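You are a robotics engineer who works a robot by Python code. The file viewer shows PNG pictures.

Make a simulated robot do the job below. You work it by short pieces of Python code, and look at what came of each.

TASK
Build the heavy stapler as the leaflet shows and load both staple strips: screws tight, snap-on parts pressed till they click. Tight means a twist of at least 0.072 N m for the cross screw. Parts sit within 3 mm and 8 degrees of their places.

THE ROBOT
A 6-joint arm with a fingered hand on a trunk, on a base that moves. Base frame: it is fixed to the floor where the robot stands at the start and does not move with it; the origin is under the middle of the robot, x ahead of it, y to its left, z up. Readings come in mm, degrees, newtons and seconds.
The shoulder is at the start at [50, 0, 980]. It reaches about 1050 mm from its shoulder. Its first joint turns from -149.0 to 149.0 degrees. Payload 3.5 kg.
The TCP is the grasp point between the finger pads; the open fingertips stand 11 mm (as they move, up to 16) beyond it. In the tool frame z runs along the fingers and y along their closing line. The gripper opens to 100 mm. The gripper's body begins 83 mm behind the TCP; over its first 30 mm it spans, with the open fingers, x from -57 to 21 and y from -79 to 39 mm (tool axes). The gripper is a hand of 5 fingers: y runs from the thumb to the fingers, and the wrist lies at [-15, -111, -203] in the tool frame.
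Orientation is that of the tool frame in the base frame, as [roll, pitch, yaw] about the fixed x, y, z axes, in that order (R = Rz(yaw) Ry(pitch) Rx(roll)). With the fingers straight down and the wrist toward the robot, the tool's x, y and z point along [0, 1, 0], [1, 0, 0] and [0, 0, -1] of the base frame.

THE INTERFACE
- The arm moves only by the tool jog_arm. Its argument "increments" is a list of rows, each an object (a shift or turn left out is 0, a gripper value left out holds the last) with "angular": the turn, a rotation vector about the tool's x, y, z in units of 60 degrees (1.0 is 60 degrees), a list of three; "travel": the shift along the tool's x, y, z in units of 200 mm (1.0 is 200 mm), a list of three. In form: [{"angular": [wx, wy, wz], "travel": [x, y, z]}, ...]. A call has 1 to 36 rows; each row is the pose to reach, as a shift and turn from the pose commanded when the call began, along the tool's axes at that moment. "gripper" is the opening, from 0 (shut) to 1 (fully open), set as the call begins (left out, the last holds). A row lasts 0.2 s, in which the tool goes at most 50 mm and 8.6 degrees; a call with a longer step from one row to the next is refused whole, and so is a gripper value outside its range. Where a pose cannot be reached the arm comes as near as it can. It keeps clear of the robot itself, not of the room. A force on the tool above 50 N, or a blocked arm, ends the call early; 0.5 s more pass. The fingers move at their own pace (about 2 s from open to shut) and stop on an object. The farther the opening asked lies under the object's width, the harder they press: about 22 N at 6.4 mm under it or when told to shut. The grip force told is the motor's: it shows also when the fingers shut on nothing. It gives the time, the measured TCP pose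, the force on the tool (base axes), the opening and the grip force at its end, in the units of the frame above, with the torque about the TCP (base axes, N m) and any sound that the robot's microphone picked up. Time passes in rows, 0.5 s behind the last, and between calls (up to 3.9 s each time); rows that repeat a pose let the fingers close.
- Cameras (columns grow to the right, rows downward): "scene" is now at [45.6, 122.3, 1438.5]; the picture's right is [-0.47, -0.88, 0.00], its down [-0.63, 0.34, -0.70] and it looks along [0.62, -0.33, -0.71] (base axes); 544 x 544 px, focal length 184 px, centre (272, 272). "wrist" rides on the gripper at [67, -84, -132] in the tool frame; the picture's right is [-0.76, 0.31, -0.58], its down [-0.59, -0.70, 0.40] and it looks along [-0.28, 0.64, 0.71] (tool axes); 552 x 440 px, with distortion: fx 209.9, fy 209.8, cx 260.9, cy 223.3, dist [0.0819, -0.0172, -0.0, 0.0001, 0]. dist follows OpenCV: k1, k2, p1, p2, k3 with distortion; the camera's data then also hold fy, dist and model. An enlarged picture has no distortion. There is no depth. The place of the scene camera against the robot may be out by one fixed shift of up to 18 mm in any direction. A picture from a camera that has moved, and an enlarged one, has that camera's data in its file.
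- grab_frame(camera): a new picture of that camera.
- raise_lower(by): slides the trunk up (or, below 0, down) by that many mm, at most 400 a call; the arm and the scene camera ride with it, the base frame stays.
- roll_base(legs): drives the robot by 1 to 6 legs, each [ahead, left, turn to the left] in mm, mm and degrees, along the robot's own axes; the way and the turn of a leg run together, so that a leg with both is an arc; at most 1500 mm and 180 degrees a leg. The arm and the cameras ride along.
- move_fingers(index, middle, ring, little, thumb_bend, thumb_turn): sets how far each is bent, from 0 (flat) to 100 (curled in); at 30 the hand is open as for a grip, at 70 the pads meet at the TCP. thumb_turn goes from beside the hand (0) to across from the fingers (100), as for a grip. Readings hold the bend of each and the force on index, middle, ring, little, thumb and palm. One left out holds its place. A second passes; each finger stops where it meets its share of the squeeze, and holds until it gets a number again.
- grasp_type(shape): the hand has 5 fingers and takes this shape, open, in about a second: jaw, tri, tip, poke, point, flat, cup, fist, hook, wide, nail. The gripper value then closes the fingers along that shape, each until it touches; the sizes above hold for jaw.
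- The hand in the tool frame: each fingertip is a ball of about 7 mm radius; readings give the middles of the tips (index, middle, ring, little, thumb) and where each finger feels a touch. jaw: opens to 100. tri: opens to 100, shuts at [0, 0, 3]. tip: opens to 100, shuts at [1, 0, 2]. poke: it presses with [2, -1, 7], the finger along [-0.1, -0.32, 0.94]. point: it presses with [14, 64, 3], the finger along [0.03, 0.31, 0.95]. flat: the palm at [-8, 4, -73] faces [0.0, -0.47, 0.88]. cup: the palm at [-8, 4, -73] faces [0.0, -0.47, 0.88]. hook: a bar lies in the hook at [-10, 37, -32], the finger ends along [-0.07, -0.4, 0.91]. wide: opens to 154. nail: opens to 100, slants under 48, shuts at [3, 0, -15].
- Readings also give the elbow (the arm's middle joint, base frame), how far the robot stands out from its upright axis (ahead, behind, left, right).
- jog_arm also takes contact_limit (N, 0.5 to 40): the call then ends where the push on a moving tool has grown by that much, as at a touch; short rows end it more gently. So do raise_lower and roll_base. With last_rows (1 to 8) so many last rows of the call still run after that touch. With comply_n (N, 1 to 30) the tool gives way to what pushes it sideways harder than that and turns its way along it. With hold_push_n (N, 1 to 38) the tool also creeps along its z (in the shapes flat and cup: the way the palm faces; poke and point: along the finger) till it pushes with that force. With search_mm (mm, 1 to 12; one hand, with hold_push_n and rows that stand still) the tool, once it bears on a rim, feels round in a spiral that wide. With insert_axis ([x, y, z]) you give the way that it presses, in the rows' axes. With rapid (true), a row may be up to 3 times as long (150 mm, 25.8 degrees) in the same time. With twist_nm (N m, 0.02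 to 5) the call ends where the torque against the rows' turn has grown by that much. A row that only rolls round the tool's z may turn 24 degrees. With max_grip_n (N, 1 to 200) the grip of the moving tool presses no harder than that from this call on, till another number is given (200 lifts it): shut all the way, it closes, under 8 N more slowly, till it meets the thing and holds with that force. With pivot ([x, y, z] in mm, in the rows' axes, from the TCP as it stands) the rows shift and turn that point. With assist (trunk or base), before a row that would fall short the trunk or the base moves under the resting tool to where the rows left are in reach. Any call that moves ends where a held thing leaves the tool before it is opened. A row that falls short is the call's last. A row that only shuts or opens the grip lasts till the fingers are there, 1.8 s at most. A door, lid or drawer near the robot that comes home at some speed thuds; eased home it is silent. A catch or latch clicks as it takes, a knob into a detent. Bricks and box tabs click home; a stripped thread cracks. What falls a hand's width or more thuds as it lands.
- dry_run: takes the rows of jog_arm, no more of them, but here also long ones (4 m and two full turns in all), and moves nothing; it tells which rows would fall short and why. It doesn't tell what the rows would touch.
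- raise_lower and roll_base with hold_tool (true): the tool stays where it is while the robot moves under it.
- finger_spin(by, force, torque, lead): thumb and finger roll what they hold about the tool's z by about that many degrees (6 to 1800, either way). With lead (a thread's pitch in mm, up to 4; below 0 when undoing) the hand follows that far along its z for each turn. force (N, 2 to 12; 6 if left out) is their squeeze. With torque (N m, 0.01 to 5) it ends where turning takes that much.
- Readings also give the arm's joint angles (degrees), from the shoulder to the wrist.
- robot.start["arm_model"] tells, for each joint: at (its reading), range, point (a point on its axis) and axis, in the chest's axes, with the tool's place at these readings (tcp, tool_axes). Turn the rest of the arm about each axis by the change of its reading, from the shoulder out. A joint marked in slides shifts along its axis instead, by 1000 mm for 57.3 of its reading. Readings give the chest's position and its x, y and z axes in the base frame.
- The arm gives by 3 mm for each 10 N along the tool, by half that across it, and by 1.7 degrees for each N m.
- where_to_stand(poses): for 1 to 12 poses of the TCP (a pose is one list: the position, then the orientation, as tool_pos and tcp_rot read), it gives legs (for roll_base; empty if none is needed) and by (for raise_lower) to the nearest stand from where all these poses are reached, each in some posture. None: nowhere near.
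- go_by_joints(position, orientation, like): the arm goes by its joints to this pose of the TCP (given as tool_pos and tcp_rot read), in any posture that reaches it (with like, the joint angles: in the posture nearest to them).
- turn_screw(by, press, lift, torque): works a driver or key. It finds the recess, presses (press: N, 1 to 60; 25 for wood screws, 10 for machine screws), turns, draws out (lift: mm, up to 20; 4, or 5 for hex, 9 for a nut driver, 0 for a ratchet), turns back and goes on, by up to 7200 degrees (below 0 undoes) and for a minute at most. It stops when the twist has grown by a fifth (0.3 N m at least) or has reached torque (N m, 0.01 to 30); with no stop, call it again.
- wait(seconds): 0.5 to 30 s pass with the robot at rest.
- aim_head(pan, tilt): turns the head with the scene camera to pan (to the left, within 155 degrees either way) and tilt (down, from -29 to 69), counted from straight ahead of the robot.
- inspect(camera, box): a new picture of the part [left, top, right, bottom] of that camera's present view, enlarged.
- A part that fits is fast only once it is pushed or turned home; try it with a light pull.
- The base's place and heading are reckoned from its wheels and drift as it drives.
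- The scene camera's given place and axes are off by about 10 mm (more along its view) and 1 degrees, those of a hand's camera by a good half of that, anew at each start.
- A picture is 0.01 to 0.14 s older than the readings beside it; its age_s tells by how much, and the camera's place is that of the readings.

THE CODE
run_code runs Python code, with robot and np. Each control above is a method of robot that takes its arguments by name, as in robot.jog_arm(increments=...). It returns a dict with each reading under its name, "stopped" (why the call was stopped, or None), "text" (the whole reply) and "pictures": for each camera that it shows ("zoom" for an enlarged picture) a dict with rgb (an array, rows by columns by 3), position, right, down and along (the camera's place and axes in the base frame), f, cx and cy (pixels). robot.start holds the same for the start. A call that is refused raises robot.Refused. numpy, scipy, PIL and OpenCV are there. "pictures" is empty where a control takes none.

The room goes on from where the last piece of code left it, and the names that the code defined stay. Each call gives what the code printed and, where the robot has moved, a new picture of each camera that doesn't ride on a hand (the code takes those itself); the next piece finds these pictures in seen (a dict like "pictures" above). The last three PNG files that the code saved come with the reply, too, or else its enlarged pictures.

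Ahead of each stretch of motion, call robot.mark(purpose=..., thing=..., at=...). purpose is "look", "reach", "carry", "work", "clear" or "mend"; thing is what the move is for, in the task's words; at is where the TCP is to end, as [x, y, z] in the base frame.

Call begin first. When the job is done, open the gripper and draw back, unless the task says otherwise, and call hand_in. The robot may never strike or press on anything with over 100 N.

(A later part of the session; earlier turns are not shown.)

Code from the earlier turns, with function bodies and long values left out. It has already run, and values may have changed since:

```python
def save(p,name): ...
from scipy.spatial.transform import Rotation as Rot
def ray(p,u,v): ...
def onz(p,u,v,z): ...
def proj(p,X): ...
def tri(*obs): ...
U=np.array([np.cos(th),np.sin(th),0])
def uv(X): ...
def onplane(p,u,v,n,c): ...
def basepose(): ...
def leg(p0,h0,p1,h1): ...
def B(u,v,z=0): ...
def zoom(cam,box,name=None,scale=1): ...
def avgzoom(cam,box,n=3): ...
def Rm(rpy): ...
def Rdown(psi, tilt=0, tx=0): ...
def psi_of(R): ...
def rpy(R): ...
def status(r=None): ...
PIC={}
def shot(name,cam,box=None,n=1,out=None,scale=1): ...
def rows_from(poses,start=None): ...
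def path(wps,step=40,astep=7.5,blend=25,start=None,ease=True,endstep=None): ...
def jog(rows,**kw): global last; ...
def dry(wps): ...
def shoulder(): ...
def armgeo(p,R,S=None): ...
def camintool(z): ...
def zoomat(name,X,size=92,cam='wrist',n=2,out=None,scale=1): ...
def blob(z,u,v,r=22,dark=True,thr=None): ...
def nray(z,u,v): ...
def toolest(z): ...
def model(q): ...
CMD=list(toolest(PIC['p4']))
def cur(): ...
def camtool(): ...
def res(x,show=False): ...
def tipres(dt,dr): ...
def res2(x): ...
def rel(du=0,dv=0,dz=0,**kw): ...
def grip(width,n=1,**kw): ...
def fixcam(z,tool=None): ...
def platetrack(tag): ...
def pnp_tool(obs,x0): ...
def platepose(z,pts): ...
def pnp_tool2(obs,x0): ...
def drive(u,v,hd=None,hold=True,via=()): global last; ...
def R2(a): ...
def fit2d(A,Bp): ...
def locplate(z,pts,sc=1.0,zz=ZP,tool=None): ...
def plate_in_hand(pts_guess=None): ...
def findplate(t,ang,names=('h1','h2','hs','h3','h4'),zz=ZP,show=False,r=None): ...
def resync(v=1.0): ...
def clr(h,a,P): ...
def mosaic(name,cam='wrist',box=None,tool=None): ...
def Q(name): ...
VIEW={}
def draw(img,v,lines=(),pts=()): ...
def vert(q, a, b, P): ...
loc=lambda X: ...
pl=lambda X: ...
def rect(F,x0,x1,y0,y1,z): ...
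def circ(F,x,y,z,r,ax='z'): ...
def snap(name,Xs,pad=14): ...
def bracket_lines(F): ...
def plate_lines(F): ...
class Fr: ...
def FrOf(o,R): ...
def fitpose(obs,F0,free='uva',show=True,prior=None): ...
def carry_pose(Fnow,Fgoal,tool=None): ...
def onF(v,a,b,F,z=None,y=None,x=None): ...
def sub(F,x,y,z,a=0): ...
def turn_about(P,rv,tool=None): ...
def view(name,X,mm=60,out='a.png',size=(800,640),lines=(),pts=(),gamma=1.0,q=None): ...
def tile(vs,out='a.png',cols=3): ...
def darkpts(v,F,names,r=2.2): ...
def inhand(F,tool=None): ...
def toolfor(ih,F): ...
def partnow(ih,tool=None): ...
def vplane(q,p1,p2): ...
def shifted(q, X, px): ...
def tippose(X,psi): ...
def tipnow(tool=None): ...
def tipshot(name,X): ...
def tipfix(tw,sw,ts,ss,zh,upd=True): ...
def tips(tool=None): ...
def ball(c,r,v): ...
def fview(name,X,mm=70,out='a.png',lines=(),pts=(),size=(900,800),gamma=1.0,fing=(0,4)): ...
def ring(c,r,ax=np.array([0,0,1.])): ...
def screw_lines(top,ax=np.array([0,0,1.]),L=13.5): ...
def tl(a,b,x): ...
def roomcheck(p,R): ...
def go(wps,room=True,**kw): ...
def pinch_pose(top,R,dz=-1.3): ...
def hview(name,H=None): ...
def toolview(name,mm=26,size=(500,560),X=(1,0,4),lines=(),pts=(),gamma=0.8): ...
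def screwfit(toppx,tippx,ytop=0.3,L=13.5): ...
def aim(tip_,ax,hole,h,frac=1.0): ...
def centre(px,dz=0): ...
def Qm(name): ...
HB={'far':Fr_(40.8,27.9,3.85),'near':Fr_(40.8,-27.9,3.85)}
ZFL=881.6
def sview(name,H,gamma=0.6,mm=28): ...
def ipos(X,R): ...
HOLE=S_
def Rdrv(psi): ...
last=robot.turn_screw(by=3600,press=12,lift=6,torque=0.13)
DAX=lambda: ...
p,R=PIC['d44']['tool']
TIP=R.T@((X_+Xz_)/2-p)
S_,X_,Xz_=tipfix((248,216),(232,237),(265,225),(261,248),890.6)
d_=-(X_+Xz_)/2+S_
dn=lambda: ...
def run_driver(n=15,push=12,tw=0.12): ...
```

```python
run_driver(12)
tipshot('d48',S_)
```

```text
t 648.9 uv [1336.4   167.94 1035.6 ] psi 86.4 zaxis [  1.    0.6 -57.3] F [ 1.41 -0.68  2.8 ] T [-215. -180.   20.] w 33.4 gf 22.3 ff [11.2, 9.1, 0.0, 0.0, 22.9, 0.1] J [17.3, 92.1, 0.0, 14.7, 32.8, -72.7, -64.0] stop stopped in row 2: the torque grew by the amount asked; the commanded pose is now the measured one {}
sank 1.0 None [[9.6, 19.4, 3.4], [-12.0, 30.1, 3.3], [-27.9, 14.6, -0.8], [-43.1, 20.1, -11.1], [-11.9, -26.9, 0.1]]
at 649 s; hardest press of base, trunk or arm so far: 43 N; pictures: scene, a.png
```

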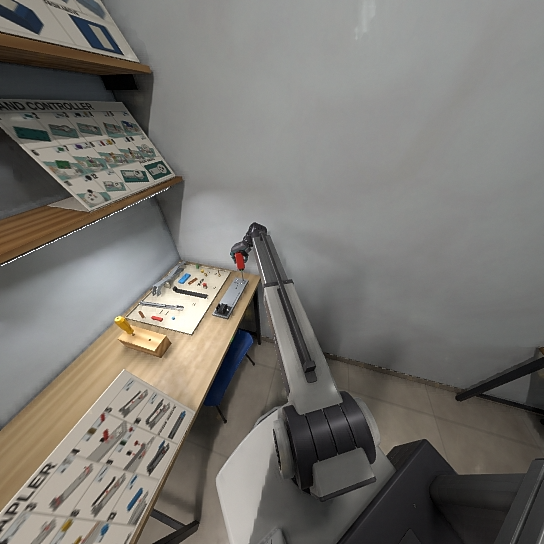

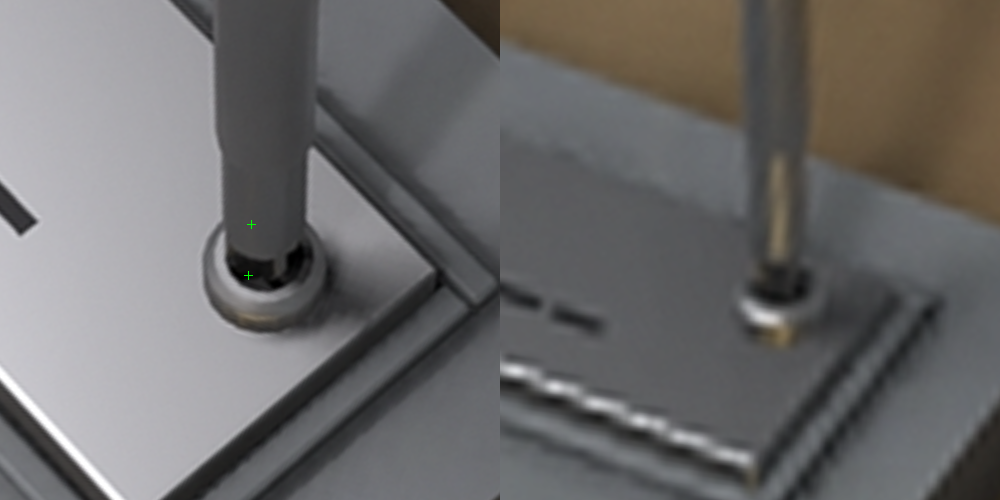

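```python
print(last['text'][-260:])
def check_tight(name,X,n=10):
    snap(name+'a',[X],pad=10); v0=view(name+'a',X,24,None,size=(500,500))
    ax=np.array(dn()); rows=[{'angular':[float(a) for a in ax*k*2.0/60]} for k in range(1,n+1)]
    jog(rows,pivot=[float(a) for a in TIP],twist_nm=0.10); status(); print(last['fingertips'],[l for l in last['text'].split('\n') if 'heard' in l]); resync(1.0)
    snap(name+'b',[X],pad=10); v1=view(name+'b',X,24,None,size=(500,500)); tile([v0,v1],cols=2)
TIP=np.array([0.5,-4.5,151.0]); check_tight('d49',S_+[0,0,-4])
```

```text
t axes: [[0.9932, 0.1168, 0.0005], [-0.1168, 0.9932, -0.0001], [-0.0005, 0.0, 1.0]]
head pan, tilt: [-30.1, 42.0]
hardest press of base, trunk or arm so far: 43 N
stopped in row 2: the torque grew by the amount asked; the commanded pose is now the measured one
t 651.4 uv [1335.47  170.13 1034.6 ] psi 77.9 zaxis [  0.8   0.2 -57.3] F [ 0.26 -0.18 -2.3 ] T [ 28.  -4. 160.] w 31.1 gf 21.9 ff [10.8, 8.8, 0.8, 0.0, 19.8, 0.0] J [16.6, 92.1, 0.0, 13.9, 29.6, -68.2, -55.4] stop stopped in row 5: the torque grew by the amount asked; the commanded pose is now the measured one {}
[[9.5, 17.2, 4.0], [-10.6, 30.9, 4.8], [-28.5, 14.6, 0.2], [-43.1, 20.1, -11.1], [-15.6, -26.4, 1.1]] []
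at 651 s; hardest press of base, trunk or arm so far: 43 N; pictures: scene, a.png
```

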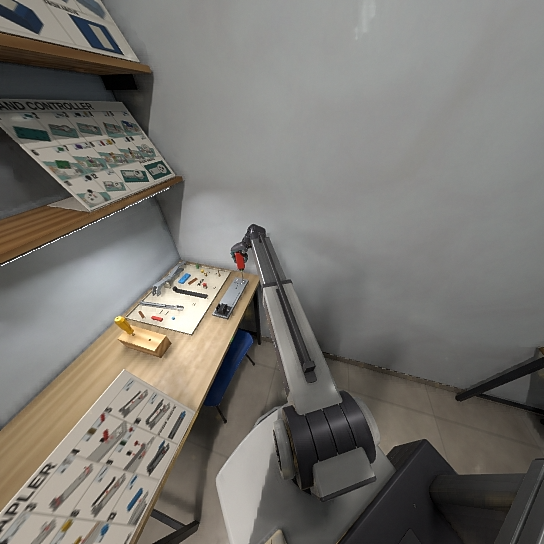

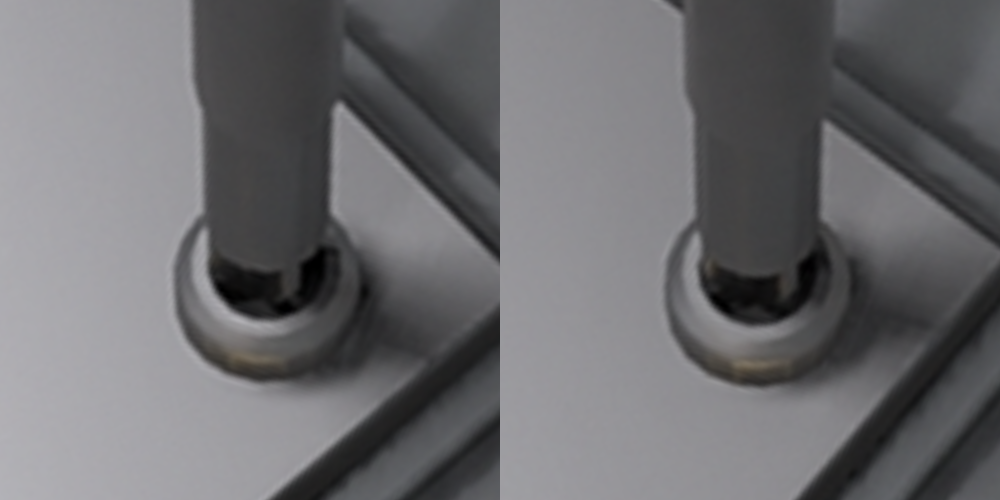

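```python
SB=B(1117.9,219.3,890.0); GC=np.array([-4.5,-2.5,3.0]); TIP=np.array([1.5,-4.4,151.2])
robot.mark(purpose='carry',thing='power driver to the next screw',at=[float(a) for a in tippose(SB,58)[0]])
tp=tipnow(); w0=turn_about(tp,np.array([0,0,6.])); w0=(w0[0]+[0,0,1.5],w0[1])
go([w0,tippose(tp+[0,0,25],84),tippose(SB+B(50,12,50),62),tippose(SB+B(3,6,42),58),tippose(SB+B(0,3,10),58)],step=28,astep=5,blend=8)
print(last['fingertips']); 
def wshot(name,X,mm=36,gamma=0.65):
    snap(name,[tipnow(),X,X+[0,0,-8]],pad=12); return view(name,(tipnow()+X)/2,mm,size=(800,800),pts=[tipnow(PIC[name]['tool']),X],gamma=gamma)
wshot('d50',SB);
```

```text
t 655.0 uv [1116.21  227.71 1050.6 ] psi 58.0 zaxis [  2.3  -0.5 -57.3] F [ 1.25 -0.8  -3.2 ] T [-12.  16.  10.] w 31.3 gf 22.0 ff [10.4, 8.8, 1.1, 0.1, 17.1, 0.1] J [-2.9, 94.3, 0.0, 4.4, 5.7, -56.8, -12.8] stop None {}
   cmd [1115.29  226.84 1051.18] meas-cmd [ 1.2   1.21 -0.41] [ 0.12  0.08 -0.  ]
[[8.5, 18.9, 3.9], [-10.5, 30.4, 5.2], [-27.6, 15.7, 0.2], [-43.1, 20.1, -11.1], [-15.6, -25.8, 1.0]]
at 655 s; hardest press of base, trunk or arm so far: 43 N; pictures: scene, a.png
```

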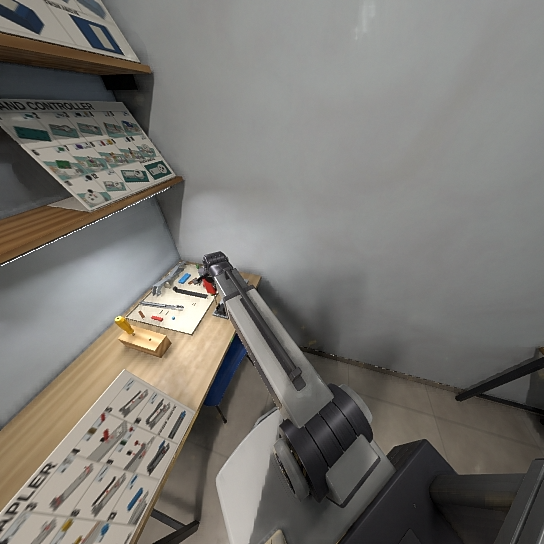

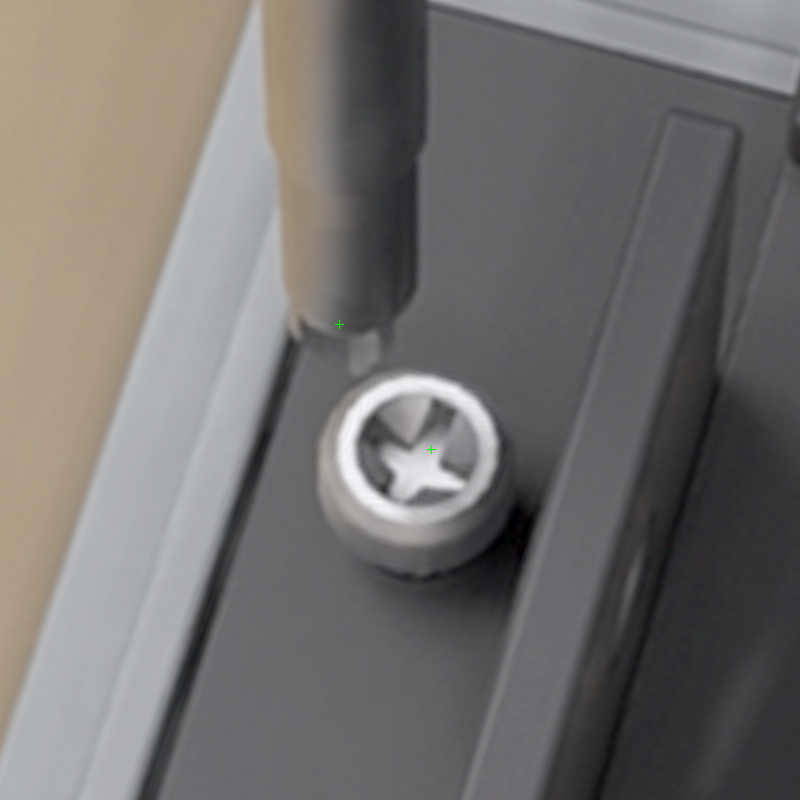

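```python
def wfix(tp_px,head_px,zh):
    global TIP
    v=VIEW['a']; p,R=PIC[v['src']]['tool']; S=onz(v,*head_px,zh); X=onplane(v,*tp_px,R[:,2],p@R[:,2]+TIP[2]); TIP=R.T@(X-p)
    print('head',uv(S),'tip-head',uv(X-S),'TIP',TIP.round(2)); return S,X
S_,X_=wfix((352,365),(418,447),890.0)
go([(CMD[0]+S_+[0,0,2.5]-X_,CMD[1])],step=4); wshot('d51',S_,30);
```

```text
head [1117.86  219.94  890.  ] tip-head [-0.68  2.87  9.52] TIP [  2.43  -6.17 151.2 ]
t 656.0 uv [1117.12  223.6  1044.8 ] psi 58.0 zaxis [  2.3  -0.5 -57.3] F [ 0.48 -0.13 -2.9 ] T [15. 62. 10.] w 31.3 gf 21.6 ff [10.3, 8.8, 1.2, 0.0, 17.0, 0.1] J [-2.5, 93.6, 0.0, 4.3, 6.0, -56.2, -13.3] stop None {}
   cmd [1115.97  223.96 1044.16] meas-cmd [ 1.57 -0.33 -0.26] [ 0.1   0.09 -0.02]
at 656 s; hardest press of base, trunk or arm so far: 43 N; pictures: scene, a.png
```

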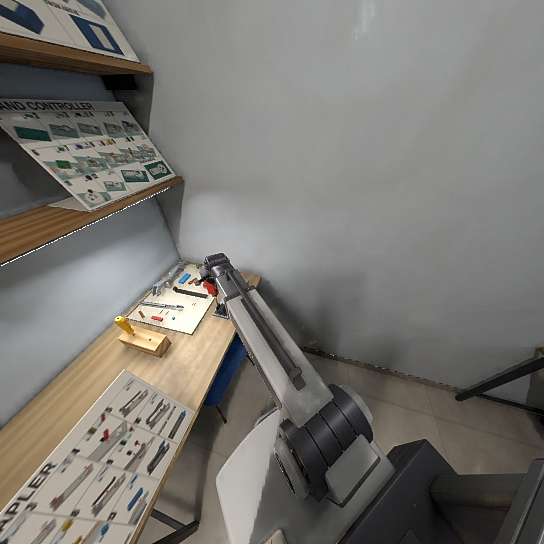

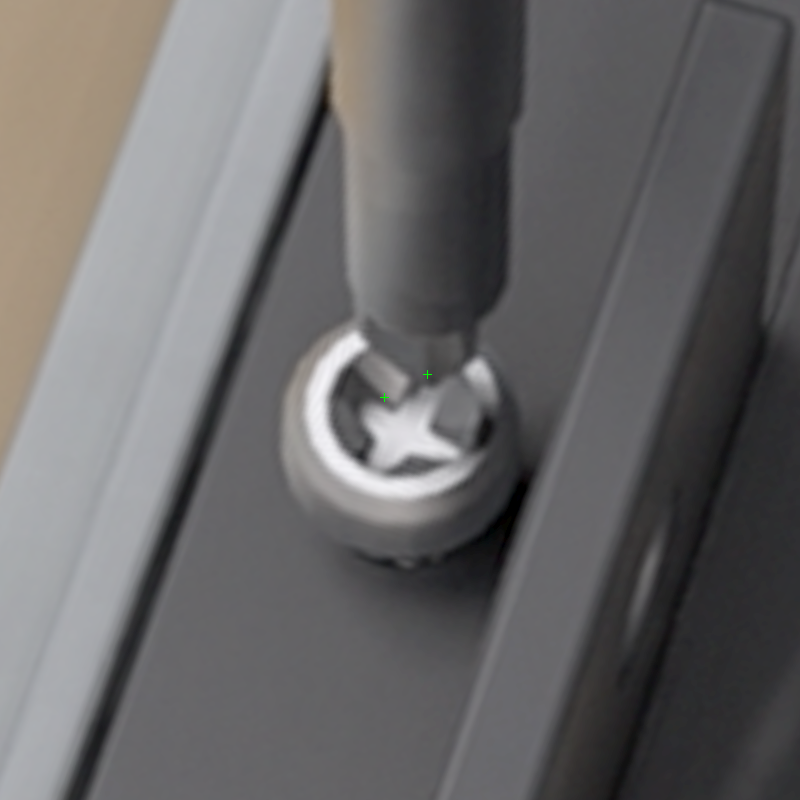

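```python
S_,X_=wfix((427,365),(403,410),890.0)
d_=S_-X_; d_[2]=-1.5; go([(CMD[0]+d_,CMD[1])],step=3,quiet=True)
robot.mark(purpose='work',thing='tighten the cross screw (bracket, far)',at=[float(a) for a in CMD[0]+[0,0,-8]])
jog([{'travel':[0,0,0]}]*4,hold_push_n=4,insert_axis=dn()); status(); resync(1.0); print('tip z',tipnow()[2])
wshot('d52',S_,30);
```

```text
head [1117.58  219.12  890.  ] tip-head [ 0.94 -0.66  2.66] TIP [  2.2   -5.89 151.2 ]
t 657.6 uv [1116.71  224.29 1040.  ] psi 58.0 zaxis [  2.3  -0.4 -57.3] F [-0.18  0.24  1.2 ] T [-4. 22.  0.] w 31.3 gf 22.0 ff [10.6, 9.1, 1.1, 0.0, 17.1, 0.0] J [-2.7, 93.1, 0.0, 4.3, 5.9, -55.6, -13.1] stop None {}
tip z 888.1149743949439
at 658 s; hardest press of base, trunk or arm so far: 43 N; pictures: scene, a.png
```

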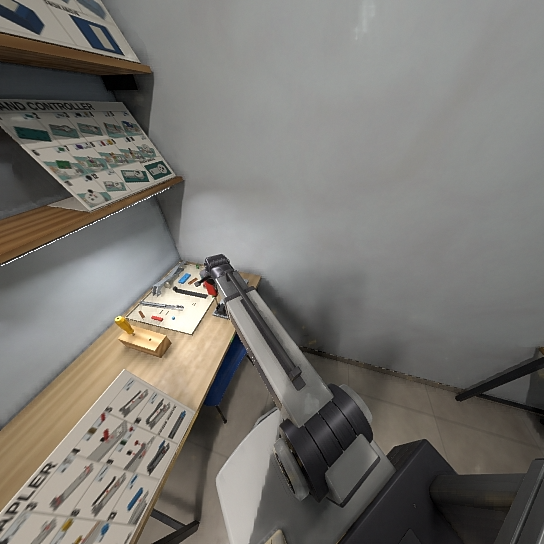

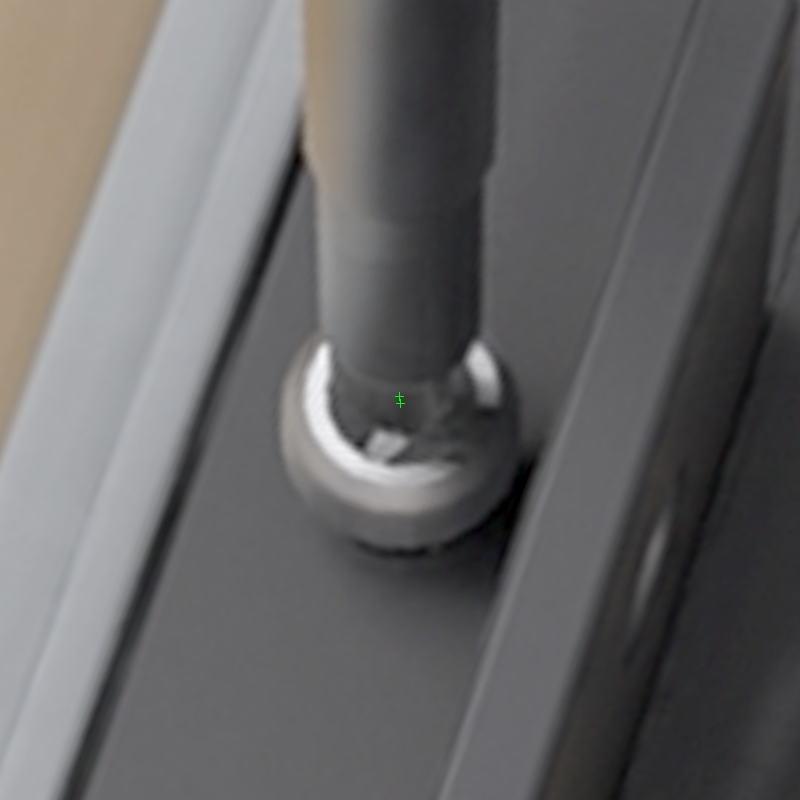

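```python
run_driver(32)
print([l for l in last['text'].split('\n') if 'heard' in l]); wshot('d53',S_+[0,0,-4],30);
```

```text
t 663.7 uv [1116.82  226.92 1034.  ] psi 54.4 zaxis [  2.4  -0.7 -57.2] F [-0.12  0.16 -1.9 ] T [ 75.  33. 240.] w 31.6 gf 22.0 ff [14.1, 8.3, 1.1, 0.1, 20.5, 0.0] J [-3.5, 92.6, 0.0, 4.2, 2.4, -54.9, -7.8] stop stopped in row 28: the torque grew by the amount asked; the commanded pose is now the measured one {}
sank 6.0 None [[8.6, 18.2, 2.5], [-9.8, 30.0, 4.0], [-27.5, 16.1, 0.7], [-43.1, 20.1, -11.1], [-18.2, -27.5, 0.1]]
[]
at 664 s; hardest press of base, trunk or arm so far: 43 N; pictures: scene, a.png
```

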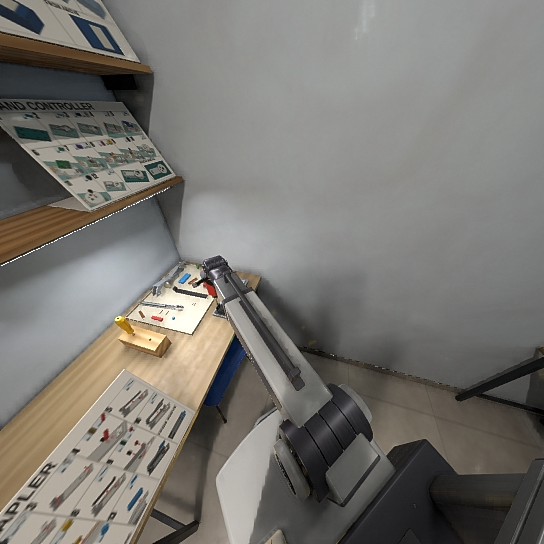

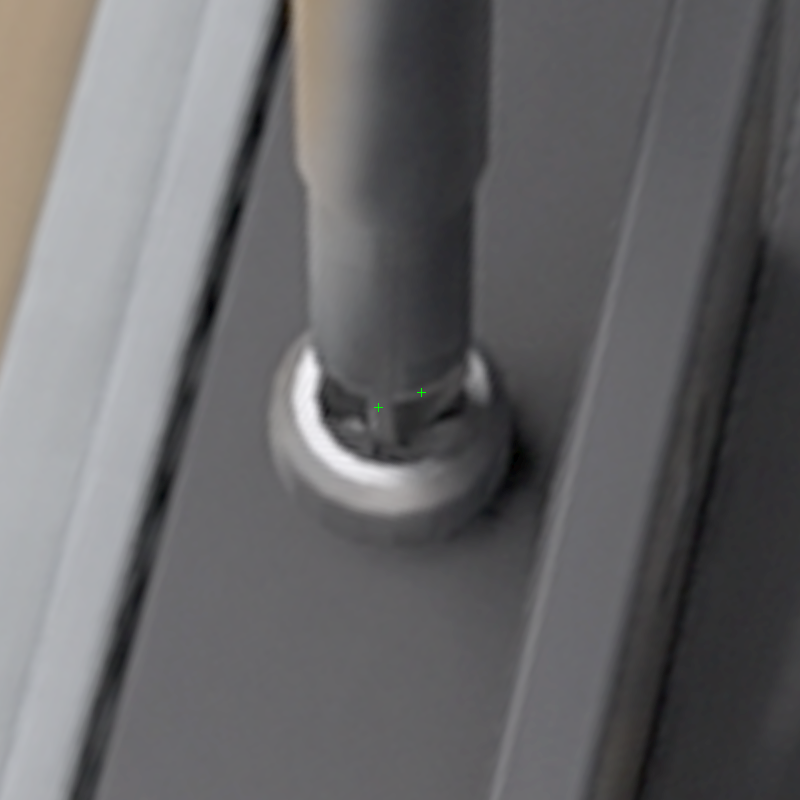

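```python
SN=HB['near']+B(-0.9,4.6,7.5); GC=np.array([-4.5,-2.5,3.0]); TIP=np.array([2.0,-6.0,151.0])
robot.mark(purpose='mend',thing='cross screw leaning in the bracket hole',at=[float(a) for a in tippose(SN,85)[0]])
tp=tipnow(); w0=turn_about(tp,np.array([0,0,8.])); w0=(w0[0]+[0,0,1.5],w0[1])
go([w0,tippose(tp+B(0,2,25),64),tippose(tp+B(0,0,58),68),tippose(SN+B(0,-6,52),80),tippose(SN+B(0,-5,8),85)],step=22,astep=5,blend=7)
print(last['fingertips']); tipshot('d54',SN)
```

```text
t 666.6 uv [1109.18  164.88 1048.2 ] psi 84.4 zaxis [  2.8   1.2 -57.2] F [-0.14  0.02 -3.3 ] T [ 6. -8. 20.] w 31.4 gf 21.6 ff [10.9, 8.9, 0.2, 0.0, 17.9, 0.0] J [6.2, 94.1, 0.0, 3.1, 27.3, -66.3, -51.8] stop None {}
   cmd [1111.11  165.86 1048.14] meas-cmd [-1.56 -0.68  0.32] [ 0.07 -0.23 -0.64]
[[7.8, 18.5, 4.1], [-10.8, 29.5, 3.5], [-28.1, 15.5, -1.4], [-43.1, 20.1, -11.1], [-14.4, -26.2, 0.9]]
at 667 s; hardest press of base, trunk or arm so far: 43 N; pictures: scene, a.png
```

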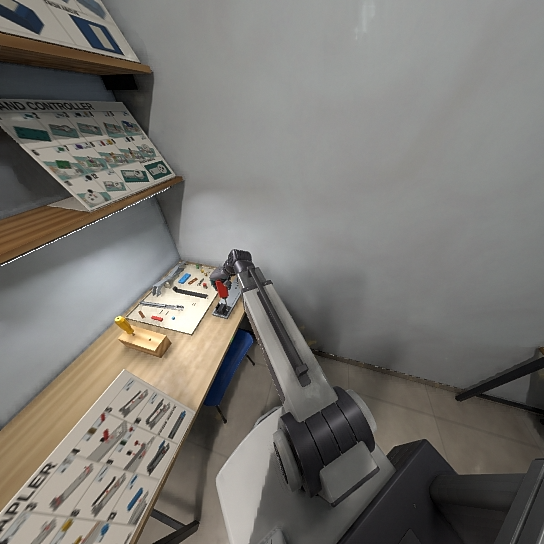

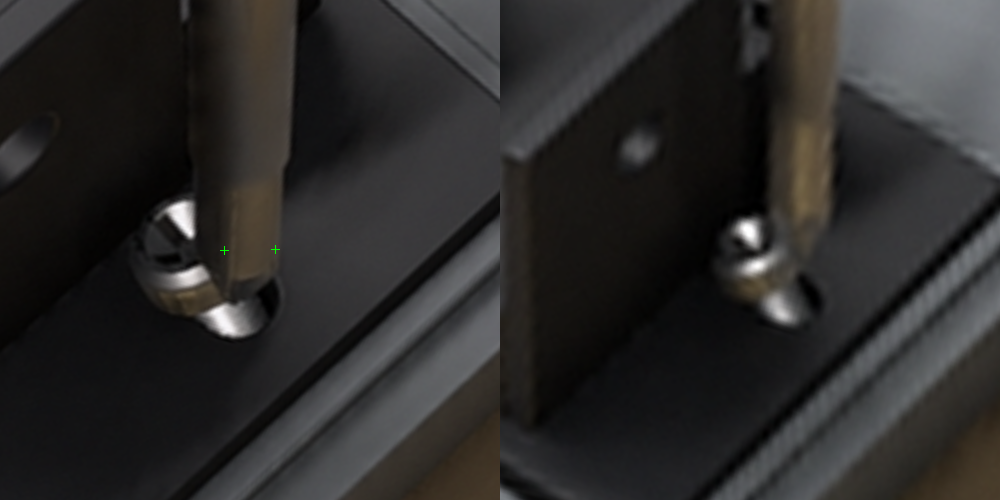

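```python
v,w=VIEW['a'],VIEW['b']; hole=onz(v,241,299,ZFL); ws=shifted(w,hole,(290,298))
hd,e1=tri((v,181,232),(ws,243,238)); X_,e2=tri((v,233,298),(ws,297,258)); p,R=PIC['d54']['tool']
Xz_=onplane(v,233,298,R[:,2],p@R[:,2]+TIP[2]); hz=onz(v,181,232,ZFL+7.5)
print('hole',uv(hole),'head',uv(hd-hole),e1,uv(hz-hole),'tip',uv(X_-hole),e2,uv(Xz_-hole),R.T@(X_-p),R.T@(Xz_-p))
view('d54',hole+[0,0,5],24,size=(800,800),gamma=0.6);
```

```text
hole [1115.85  166.76  881.6 ] head [-1.5   4.69  7.64] [0.1, 0.1] [-1.42  4.65  7.5 ] tip [-4.6  -3.83 13.99] [0.2, 0.2] [-5.2  -4.11 15.64] [  5.38  -5.94 152.69] [  5.88  -6.24 151.  ]
at 667 s; hardest press of base, trunk or arm so far: 43 N; pictures: a.png
```

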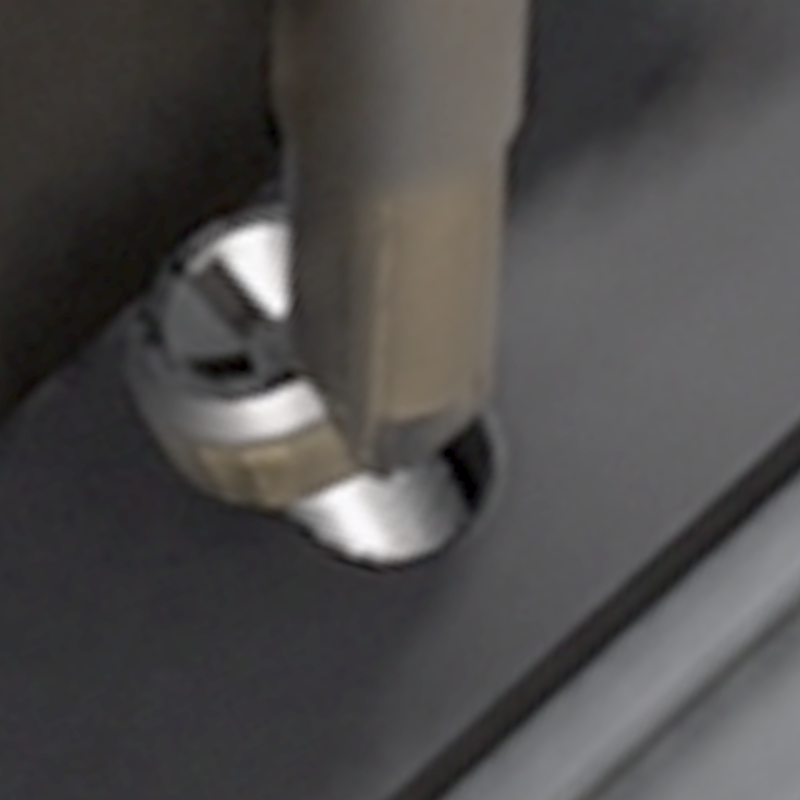

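```python
CMD[:]=(p,R); TIP=R.T@((X_+Xz_)/2-p); HD=hole+B(-1.5,4.65,7.6)
Rl_=Rot.from_rotvec(U*1.8,degrees=True).as_matrix()@Rdrv(85); print(uv(Rl_@DAX())*57.3)
tg=(HD+B(0,-0.3,3.5)-Rl_@TIP,Rl_)
go([(tg[0]+B(-1,-2,2),Rl_),tg],step=3,astep=2,blend=1,contact_limit=2); tipshot('d55',hole+[0,0,5])
```

```text
[ -0.     1.8  -57.27]
t 667.9 uv [1111.26  168.39 1043.7 ] psi 85.1 zaxis [  3.9   2.8 -57.1] F [ 0.8   0.11 -1.7 ] T [ -7.  58. -20.] w 31.4 gf 21.9 ff [10.9, 8.9, 0.8, 0.1, 17.6, 0.1] J [6.2, 93.3, 0.0, 3.0, 28.8, -64.4, -53.8] stop None {}
   cmd [1111.01  168.48 1044.14] meas-cmd [ 1.89 -1.17 -0.94] [-0.11  0.15  0.12]
at 668 s; hardest press of base, trunk or arm so far: 43 N; pictures: scene, a.png
```

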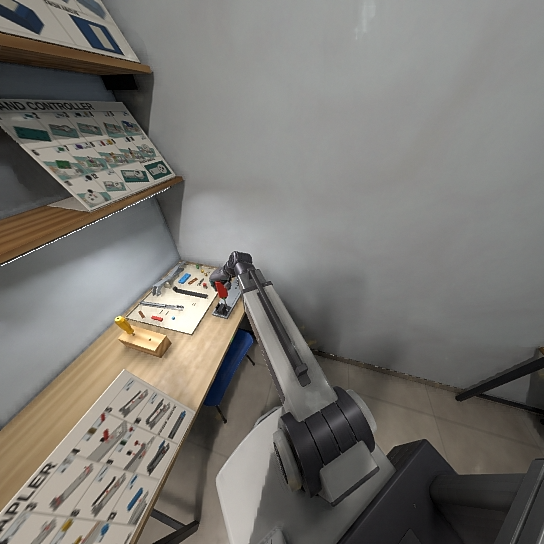

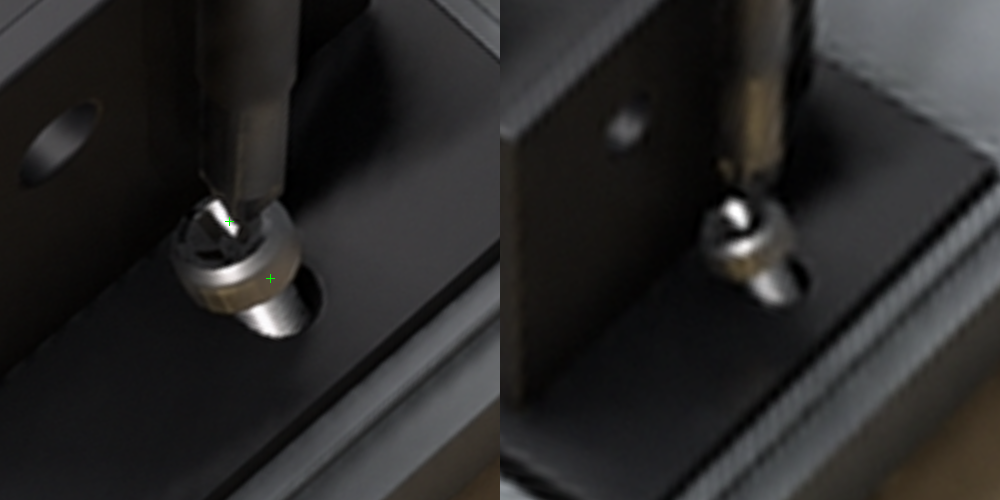

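```python
v,w=VIEW['a'],VIEW['b']; hole=onz(v,283,299,ZFL); ws=shifted(w,hole,(275,281)); p,R=PIC['d55']['tool']
X_,e2=tri((v,243,218),(ws,250,205)); Xz_=onplane(v,243,218,R[:,2],p@R[:,2]+TIP[2]); HD=onz(v,223,232,ZFL+7.6); print(uv(HD-hole),uv(X_-HD),uv(Xz_-HD))
d_=HD-(X_+Xz_)/2; d_[2]=0
go([(CMD[0]+d_,CMD[1]),(CMD[0]+d_+[0,0,-5.5],CMD[1])],step=1.5,blend=0,ease=False,contact_limit=1.5); tipshot('d56',hole+[0,0,5])
```

```text
[-1.69  4.47  7.6 ] [ 0.68 -1.71  3.65] [ 0.82 -1.23  2.97]
t 669.7 uv [1110.76  170.66 1039.1 ] psi 85.1 zaxis [  3.9   2.8 -57.1] F [ 0.82 -0.25 -3.2 ] T [ 2. 14. 30.] w 31.4 gf 21.9 ff [10.9, 8.9, 0.8, 0.0, 17.5, 0.0] J [6.0, 92.8, 0.0, 3.0, 28.8, -63.9, -53.8] stop stopped in row 5: the force on the tool changed by as much as was asked; the commanded pose now lies on the row's line, as far along as the tool got {}
   cmd [1111.28  170.88 1039.22] meas-cmd [0. 0. 0.] [0. 0. 0.]
at 670 s; hardest press of base, trunk or arm so far: 43 N; pictures: scene, a.png
```

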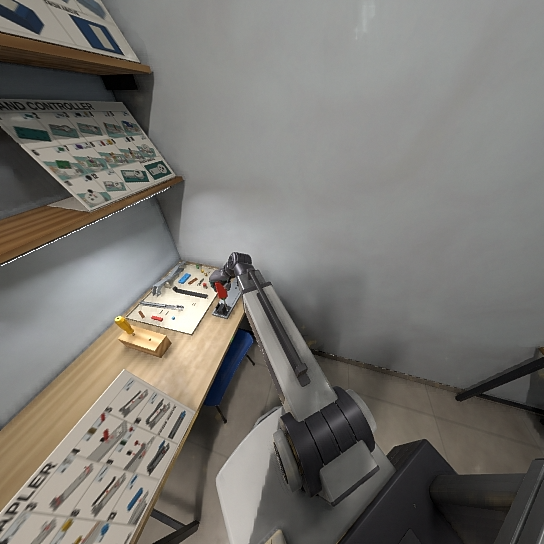

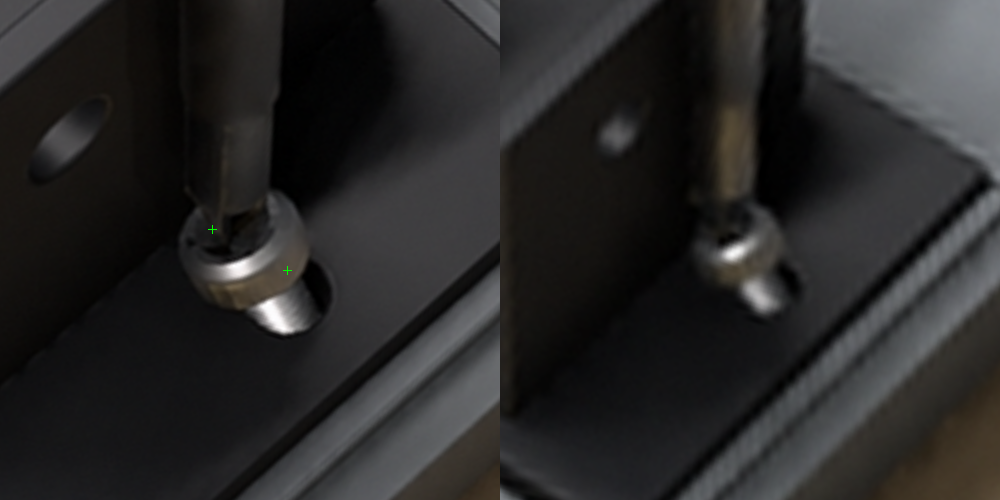

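```python
go([(CMD[0]+B(1.7,-4.5,0.9),CMD[1])],step=0.9,ease=False); tipshot('d57',hole+[0,0,5])
```

```text
t 671.4 uv [1110.51  166.92 1041.3 ] psi 85.1 zaxis [  3.9   2.8 -57.1] F [-0.33 -0.39 -3.7 ] T [ 11.  34. -10.] w 31.4 gf 21.9 ff [11.0, 8.9, 0.8, 0.0, 17.5, 0.1] J [6.5, 92.9, 0.0, 2.9, 29.0, -64.2, -54.3] stop None {}
   cmd [1112.98  166.38 1040.12] meas-cmd [-1.41  0.35  0.84] [ 0.11 -0.02  0.02]
at 671 s; hardest press of base, trunk or arm so far: 43 N; pictures: scene, a.png
```

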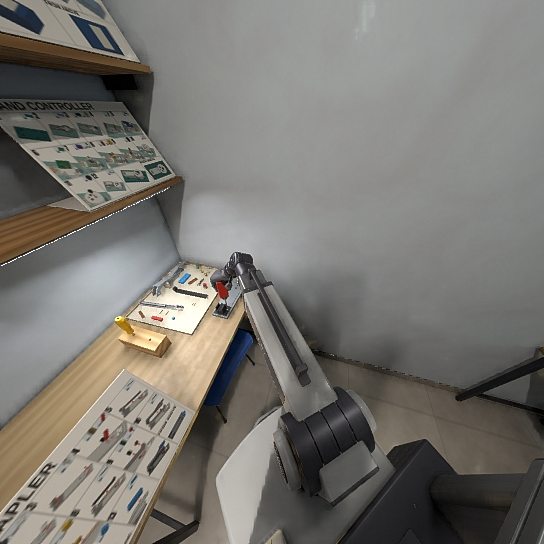

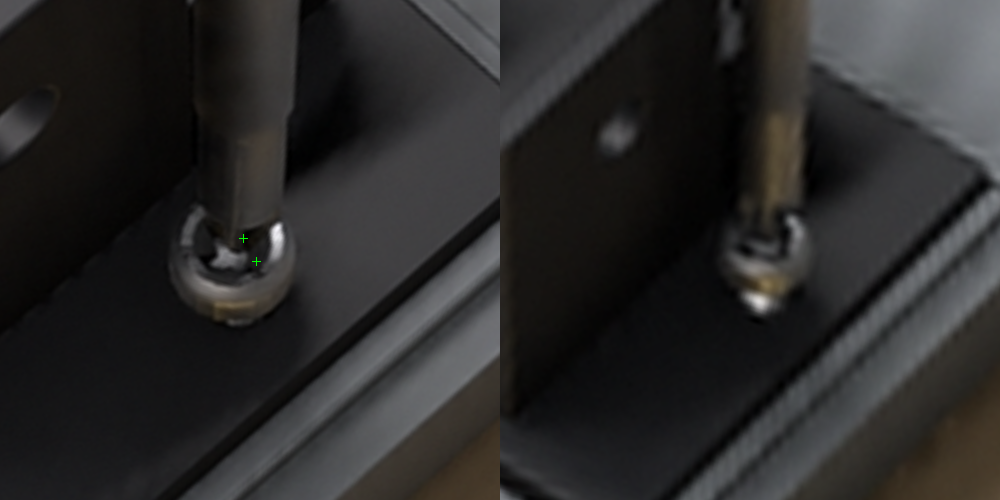

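```python
robot.mark(purpose='work',thing='tighten the cross screw (bracket, near)',at=[float(a) for a in CMD[0]+[0,0,-8]])
go([turn_about(tipnow(),-U*1.3)],quiet=True)
jog([{'travel':[0,0,0]}]*4,hold_push_n=4,insert_axis=dn()); status(); resync(1.0); print('tip z',tipnow()[2])
tipshot('d58',hole+[0,0,5])
```

```text
t 673.0 uv [1110.6  169.9 1038.6] psi 85.2 zaxis [  4.3   1.6 -57.1] F [-0.25 -0.32  2.8 ] T [ 46. -27.  10.] w 31.5 gf 22.0 ff [11.2, 9.2, 0.8, 0.1, 17.7, 0.0] J [5.7, 93.0, 0.0, 3.1, 27.4, -64.3, -53.3] stop None {}
tip z 887.314473298253
at 673 s; hardest press of base, trunk or arm so far: 43 N; pictures: scene, a.png
```

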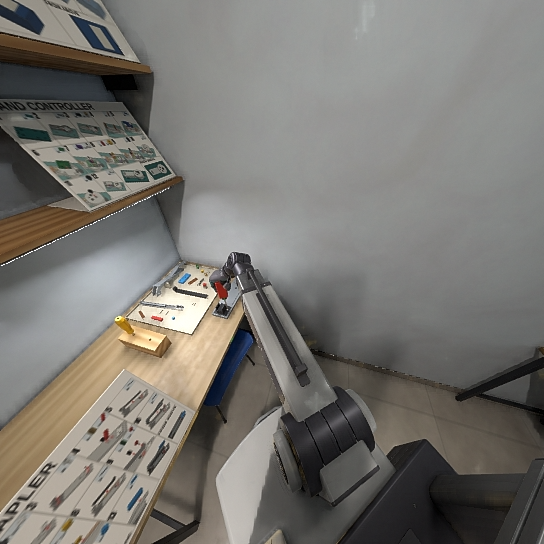

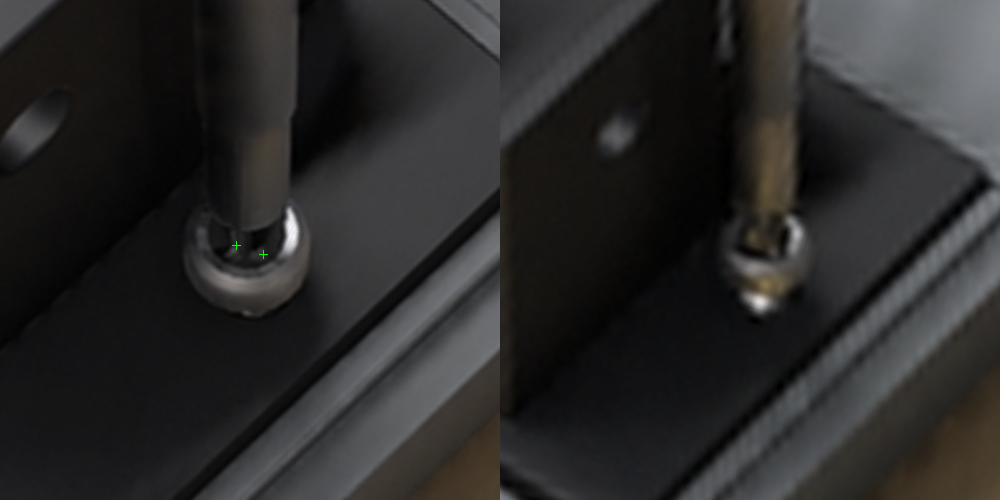

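```python
run_driver(34)
print([l for l in last['text'].split('\n') if 'heard' in l]); tipshot('d59',hole+[0,0,3])
```

```text
t 678.9 uv [1112.21  170.27 1033.7 ] psi 82.0 zaxis [  4.3   1.2 -57.1] F [ 0.02  0.14 -1.1 ] T [ 46.  23. 230.] w 31.4 gf 21.9 ff [11.4, 9.0, 0.6, 0.0, 19.9, 0.1] J [5.2, 92.5, 0.0, 2.9, 25.7, -62.3, -49.8] stop stopped in row 27: the torque grew by the amount asked; the commanded pose is now the measured one {}
sank 4.9 None [[9.9, 17.8, 4.0], [-9.5, 29.6, 4.5], [-28.5, 14.2, 0.2], [-43.1, 20.1, -11.1], [-17.0, -26.3, 0.2]]
[]
at 679 s; hardest press of base, trunk or arm so far: 43 N; pictures: scene, a.png
```

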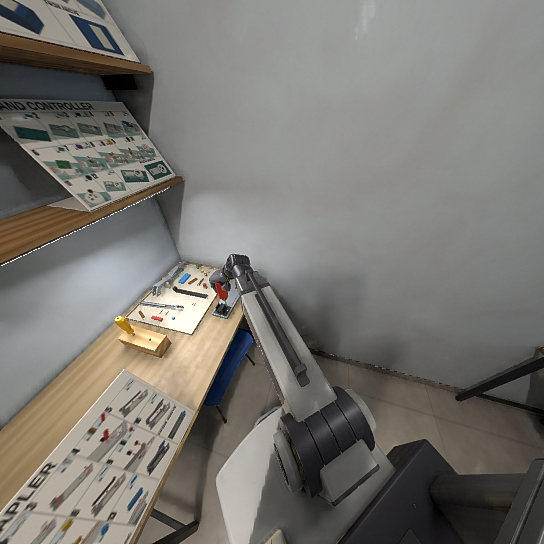

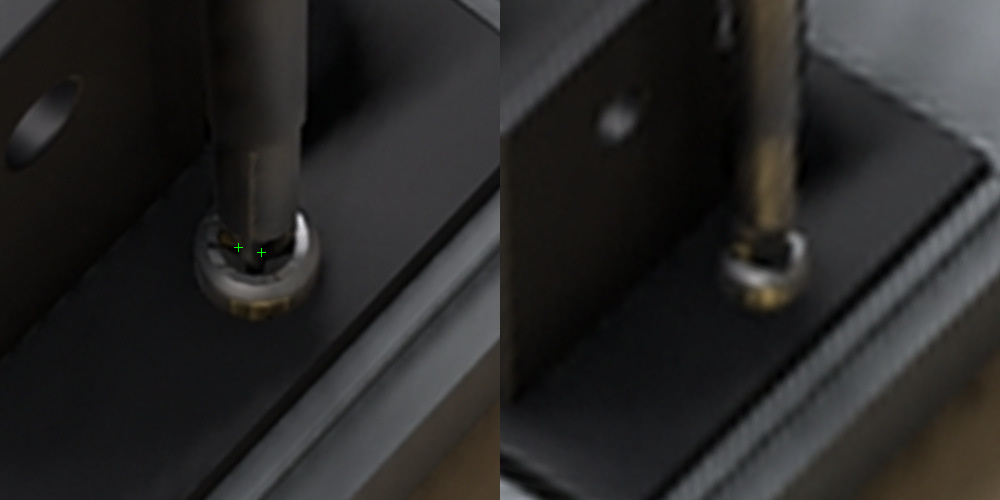

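```python
tp=tipnow(); w0=turn_about(tp,np.array([0,0,8.])); w0=(w0[0]+[0,0,1.5],w0[1])
w3=tippose(HOLE+[0,0,9],58); print(armgeo(*w3))
robot.mark(purpose='carry',thing='power driver back to its block',at=[float(a) for a in w3[0]+[0,0,-70]])
go([w0,tippose(tp+B(0,-4,25),86),tippose(tp+B(-6,-4,75),82),tippose(HOLE+B(25,-22,42),62),w3],step=32,astep=5,blend=12)
print(last['fingertips']); wshot('d60',HOLE,40,1.0);
```

```text
{'W': array([ 798.17,  305.45, 1292.8 ]), 'L': 604, 'elev': 8, 'bend': 64}
t 682.8 uv [ 860.4   406.32 1091.4 ] psi 57.8 zaxis [  4.2  -0.5 -57.1] F [-0.37 -0.67 -2.4 ] T [30. 11.  0.] w 31.4 gf 21.8 ff [10.3, 8.4, 0.6, 0.0, 16.9, 0.0] J [-34.6, 97.8, 0.0, 7.0, -18.2, -63.0, 23.3] stop None {}
   cmd [ 858.47  404.38 1091.98] meas-cmd [ 1.61  1.08 -0.22] [ 0.37 -0.2  -0.23]
[[8.9, 18.9, 3.3], [-10.8, 29.7, 4.8], [-27.9, 13.2, -1.2], [-43.1, 20.1, -11.1], [-15.0, -26.1, 0.6]]
at 683 s; hardest press of base, trunk or arm so far: 43 N; pictures: scene, a.png
```

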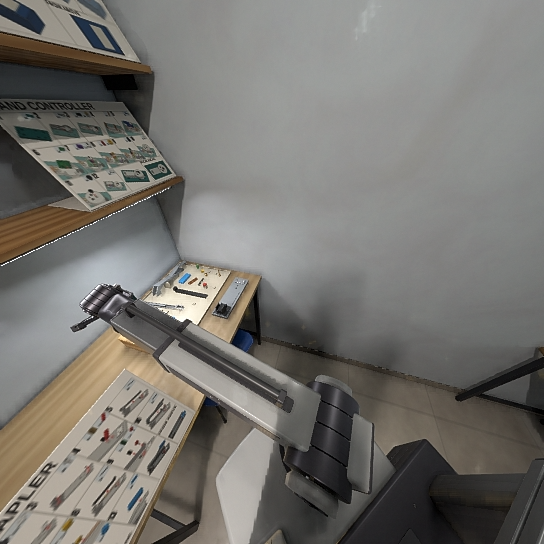

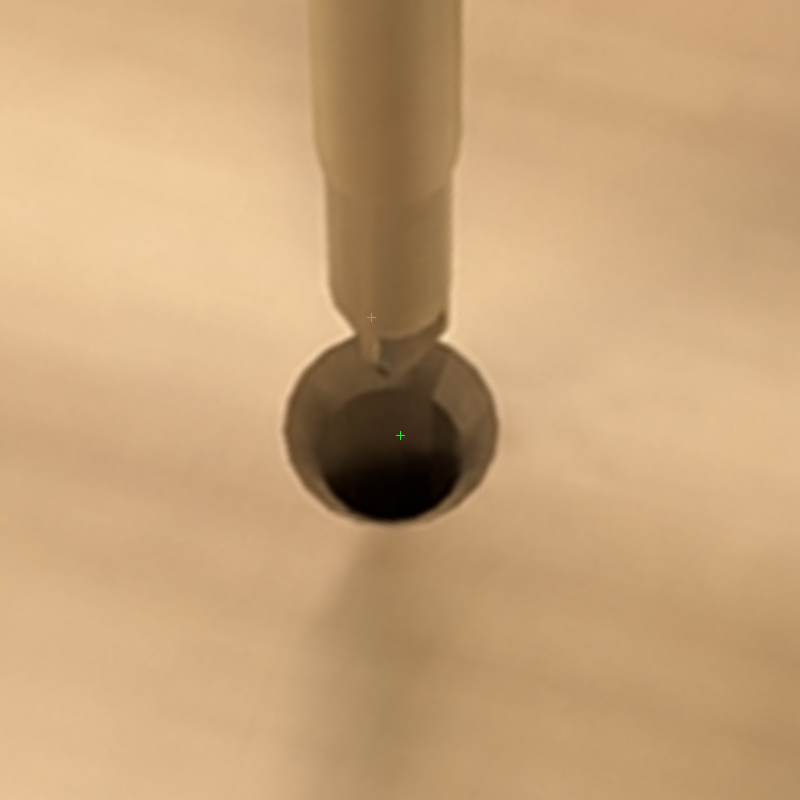

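```python
S_,X_=wfix((388,365),(391,425),931.5); d_=S_-X_; d_[2]=-4
go([(CMD[0]+d_,CMD[1]),(CMD[0]+d_+[0,0,-73],CMD[1])],step=10,blend=2,contact_limit=4); print('tip z',tipnow()[2])
if tipnow()[2]<874:
    robot.mark(purpose='clear',thing='power driver',at=[float(a) for a in CMD[0]+[0,0,110]])
    grip(72,n=3); status(); resync(1.0); go([(CMD[0]+[0,0,112],CMD[1])],step=30)
shot('wr','wrist',out='a.png',scale=2);
```

```text
head [861.38 400.36 931.5 ] tip-head [-0.28  0.07  8.12] TIP [  6.72  -8.47 151.84]
t 686.5 uv [ 858.53  405.62 1018.7 ] psi 57.8 zaxis [  4.1  -0.9 -57.1] F [-0.24 -0.18 -0.9 ] T [-26.  18.  30.] w 31.4 gf 21.9 ff [10.5, 8.7, 0.7, 0.0, 17.3, 0.0] J [-34.7, 90.9, 0.0, 6.8, -19.4, -56.9, 25.8] stop stopped in row 10: the force on the tool changed by as much as was asked; the commanded pose now lies on the row's line, as far along as the tool got {}
   cmd [ 858.41  405.52 1018.12] meas-cmd [0. 0. 0.] [0. 0. 0.]
tip z 866.0098148810073
t 688.5 uv [ 857.37  406.62 1018.  ] psi 57.8 zaxis [  4.1  -0.9 -57.1] F [0.15 0.62 0.4 ] T [-18.  24.   0.] w 73.0 gf 0.0 ff [0.1, 0.1, 0.0, 0.0, 0.0, 0.0] J [-34.7, 90.9, 0.0, 6.8, -19.4, -56.8, 25.9] stop None {}
t 690.2 uv [ 859.04  404.63 1130.7 ] psi 57.8 zaxis [  4.1  -0.9 -57.1] F [ 0.42 -0.05 -1.2 ] T [-4. 22. 20.] w 72.9 gf 0.1 ff [0.0, 0.0, 0.1, 0.1, 0.1, 0.0] J [-34.6, 101.5, 0.0, 7.5, -17.5, -66.9, 22.0] stop None {}
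   cmd [ 858.61  405.53 1130.46] meas-cmd [ 1.16 -0.87 -0.22] [ 0.   -0.03  0.02]
at 690 s; hardest press of base, trunk or arm so far: 43 N; pictures: scene, a.png
```

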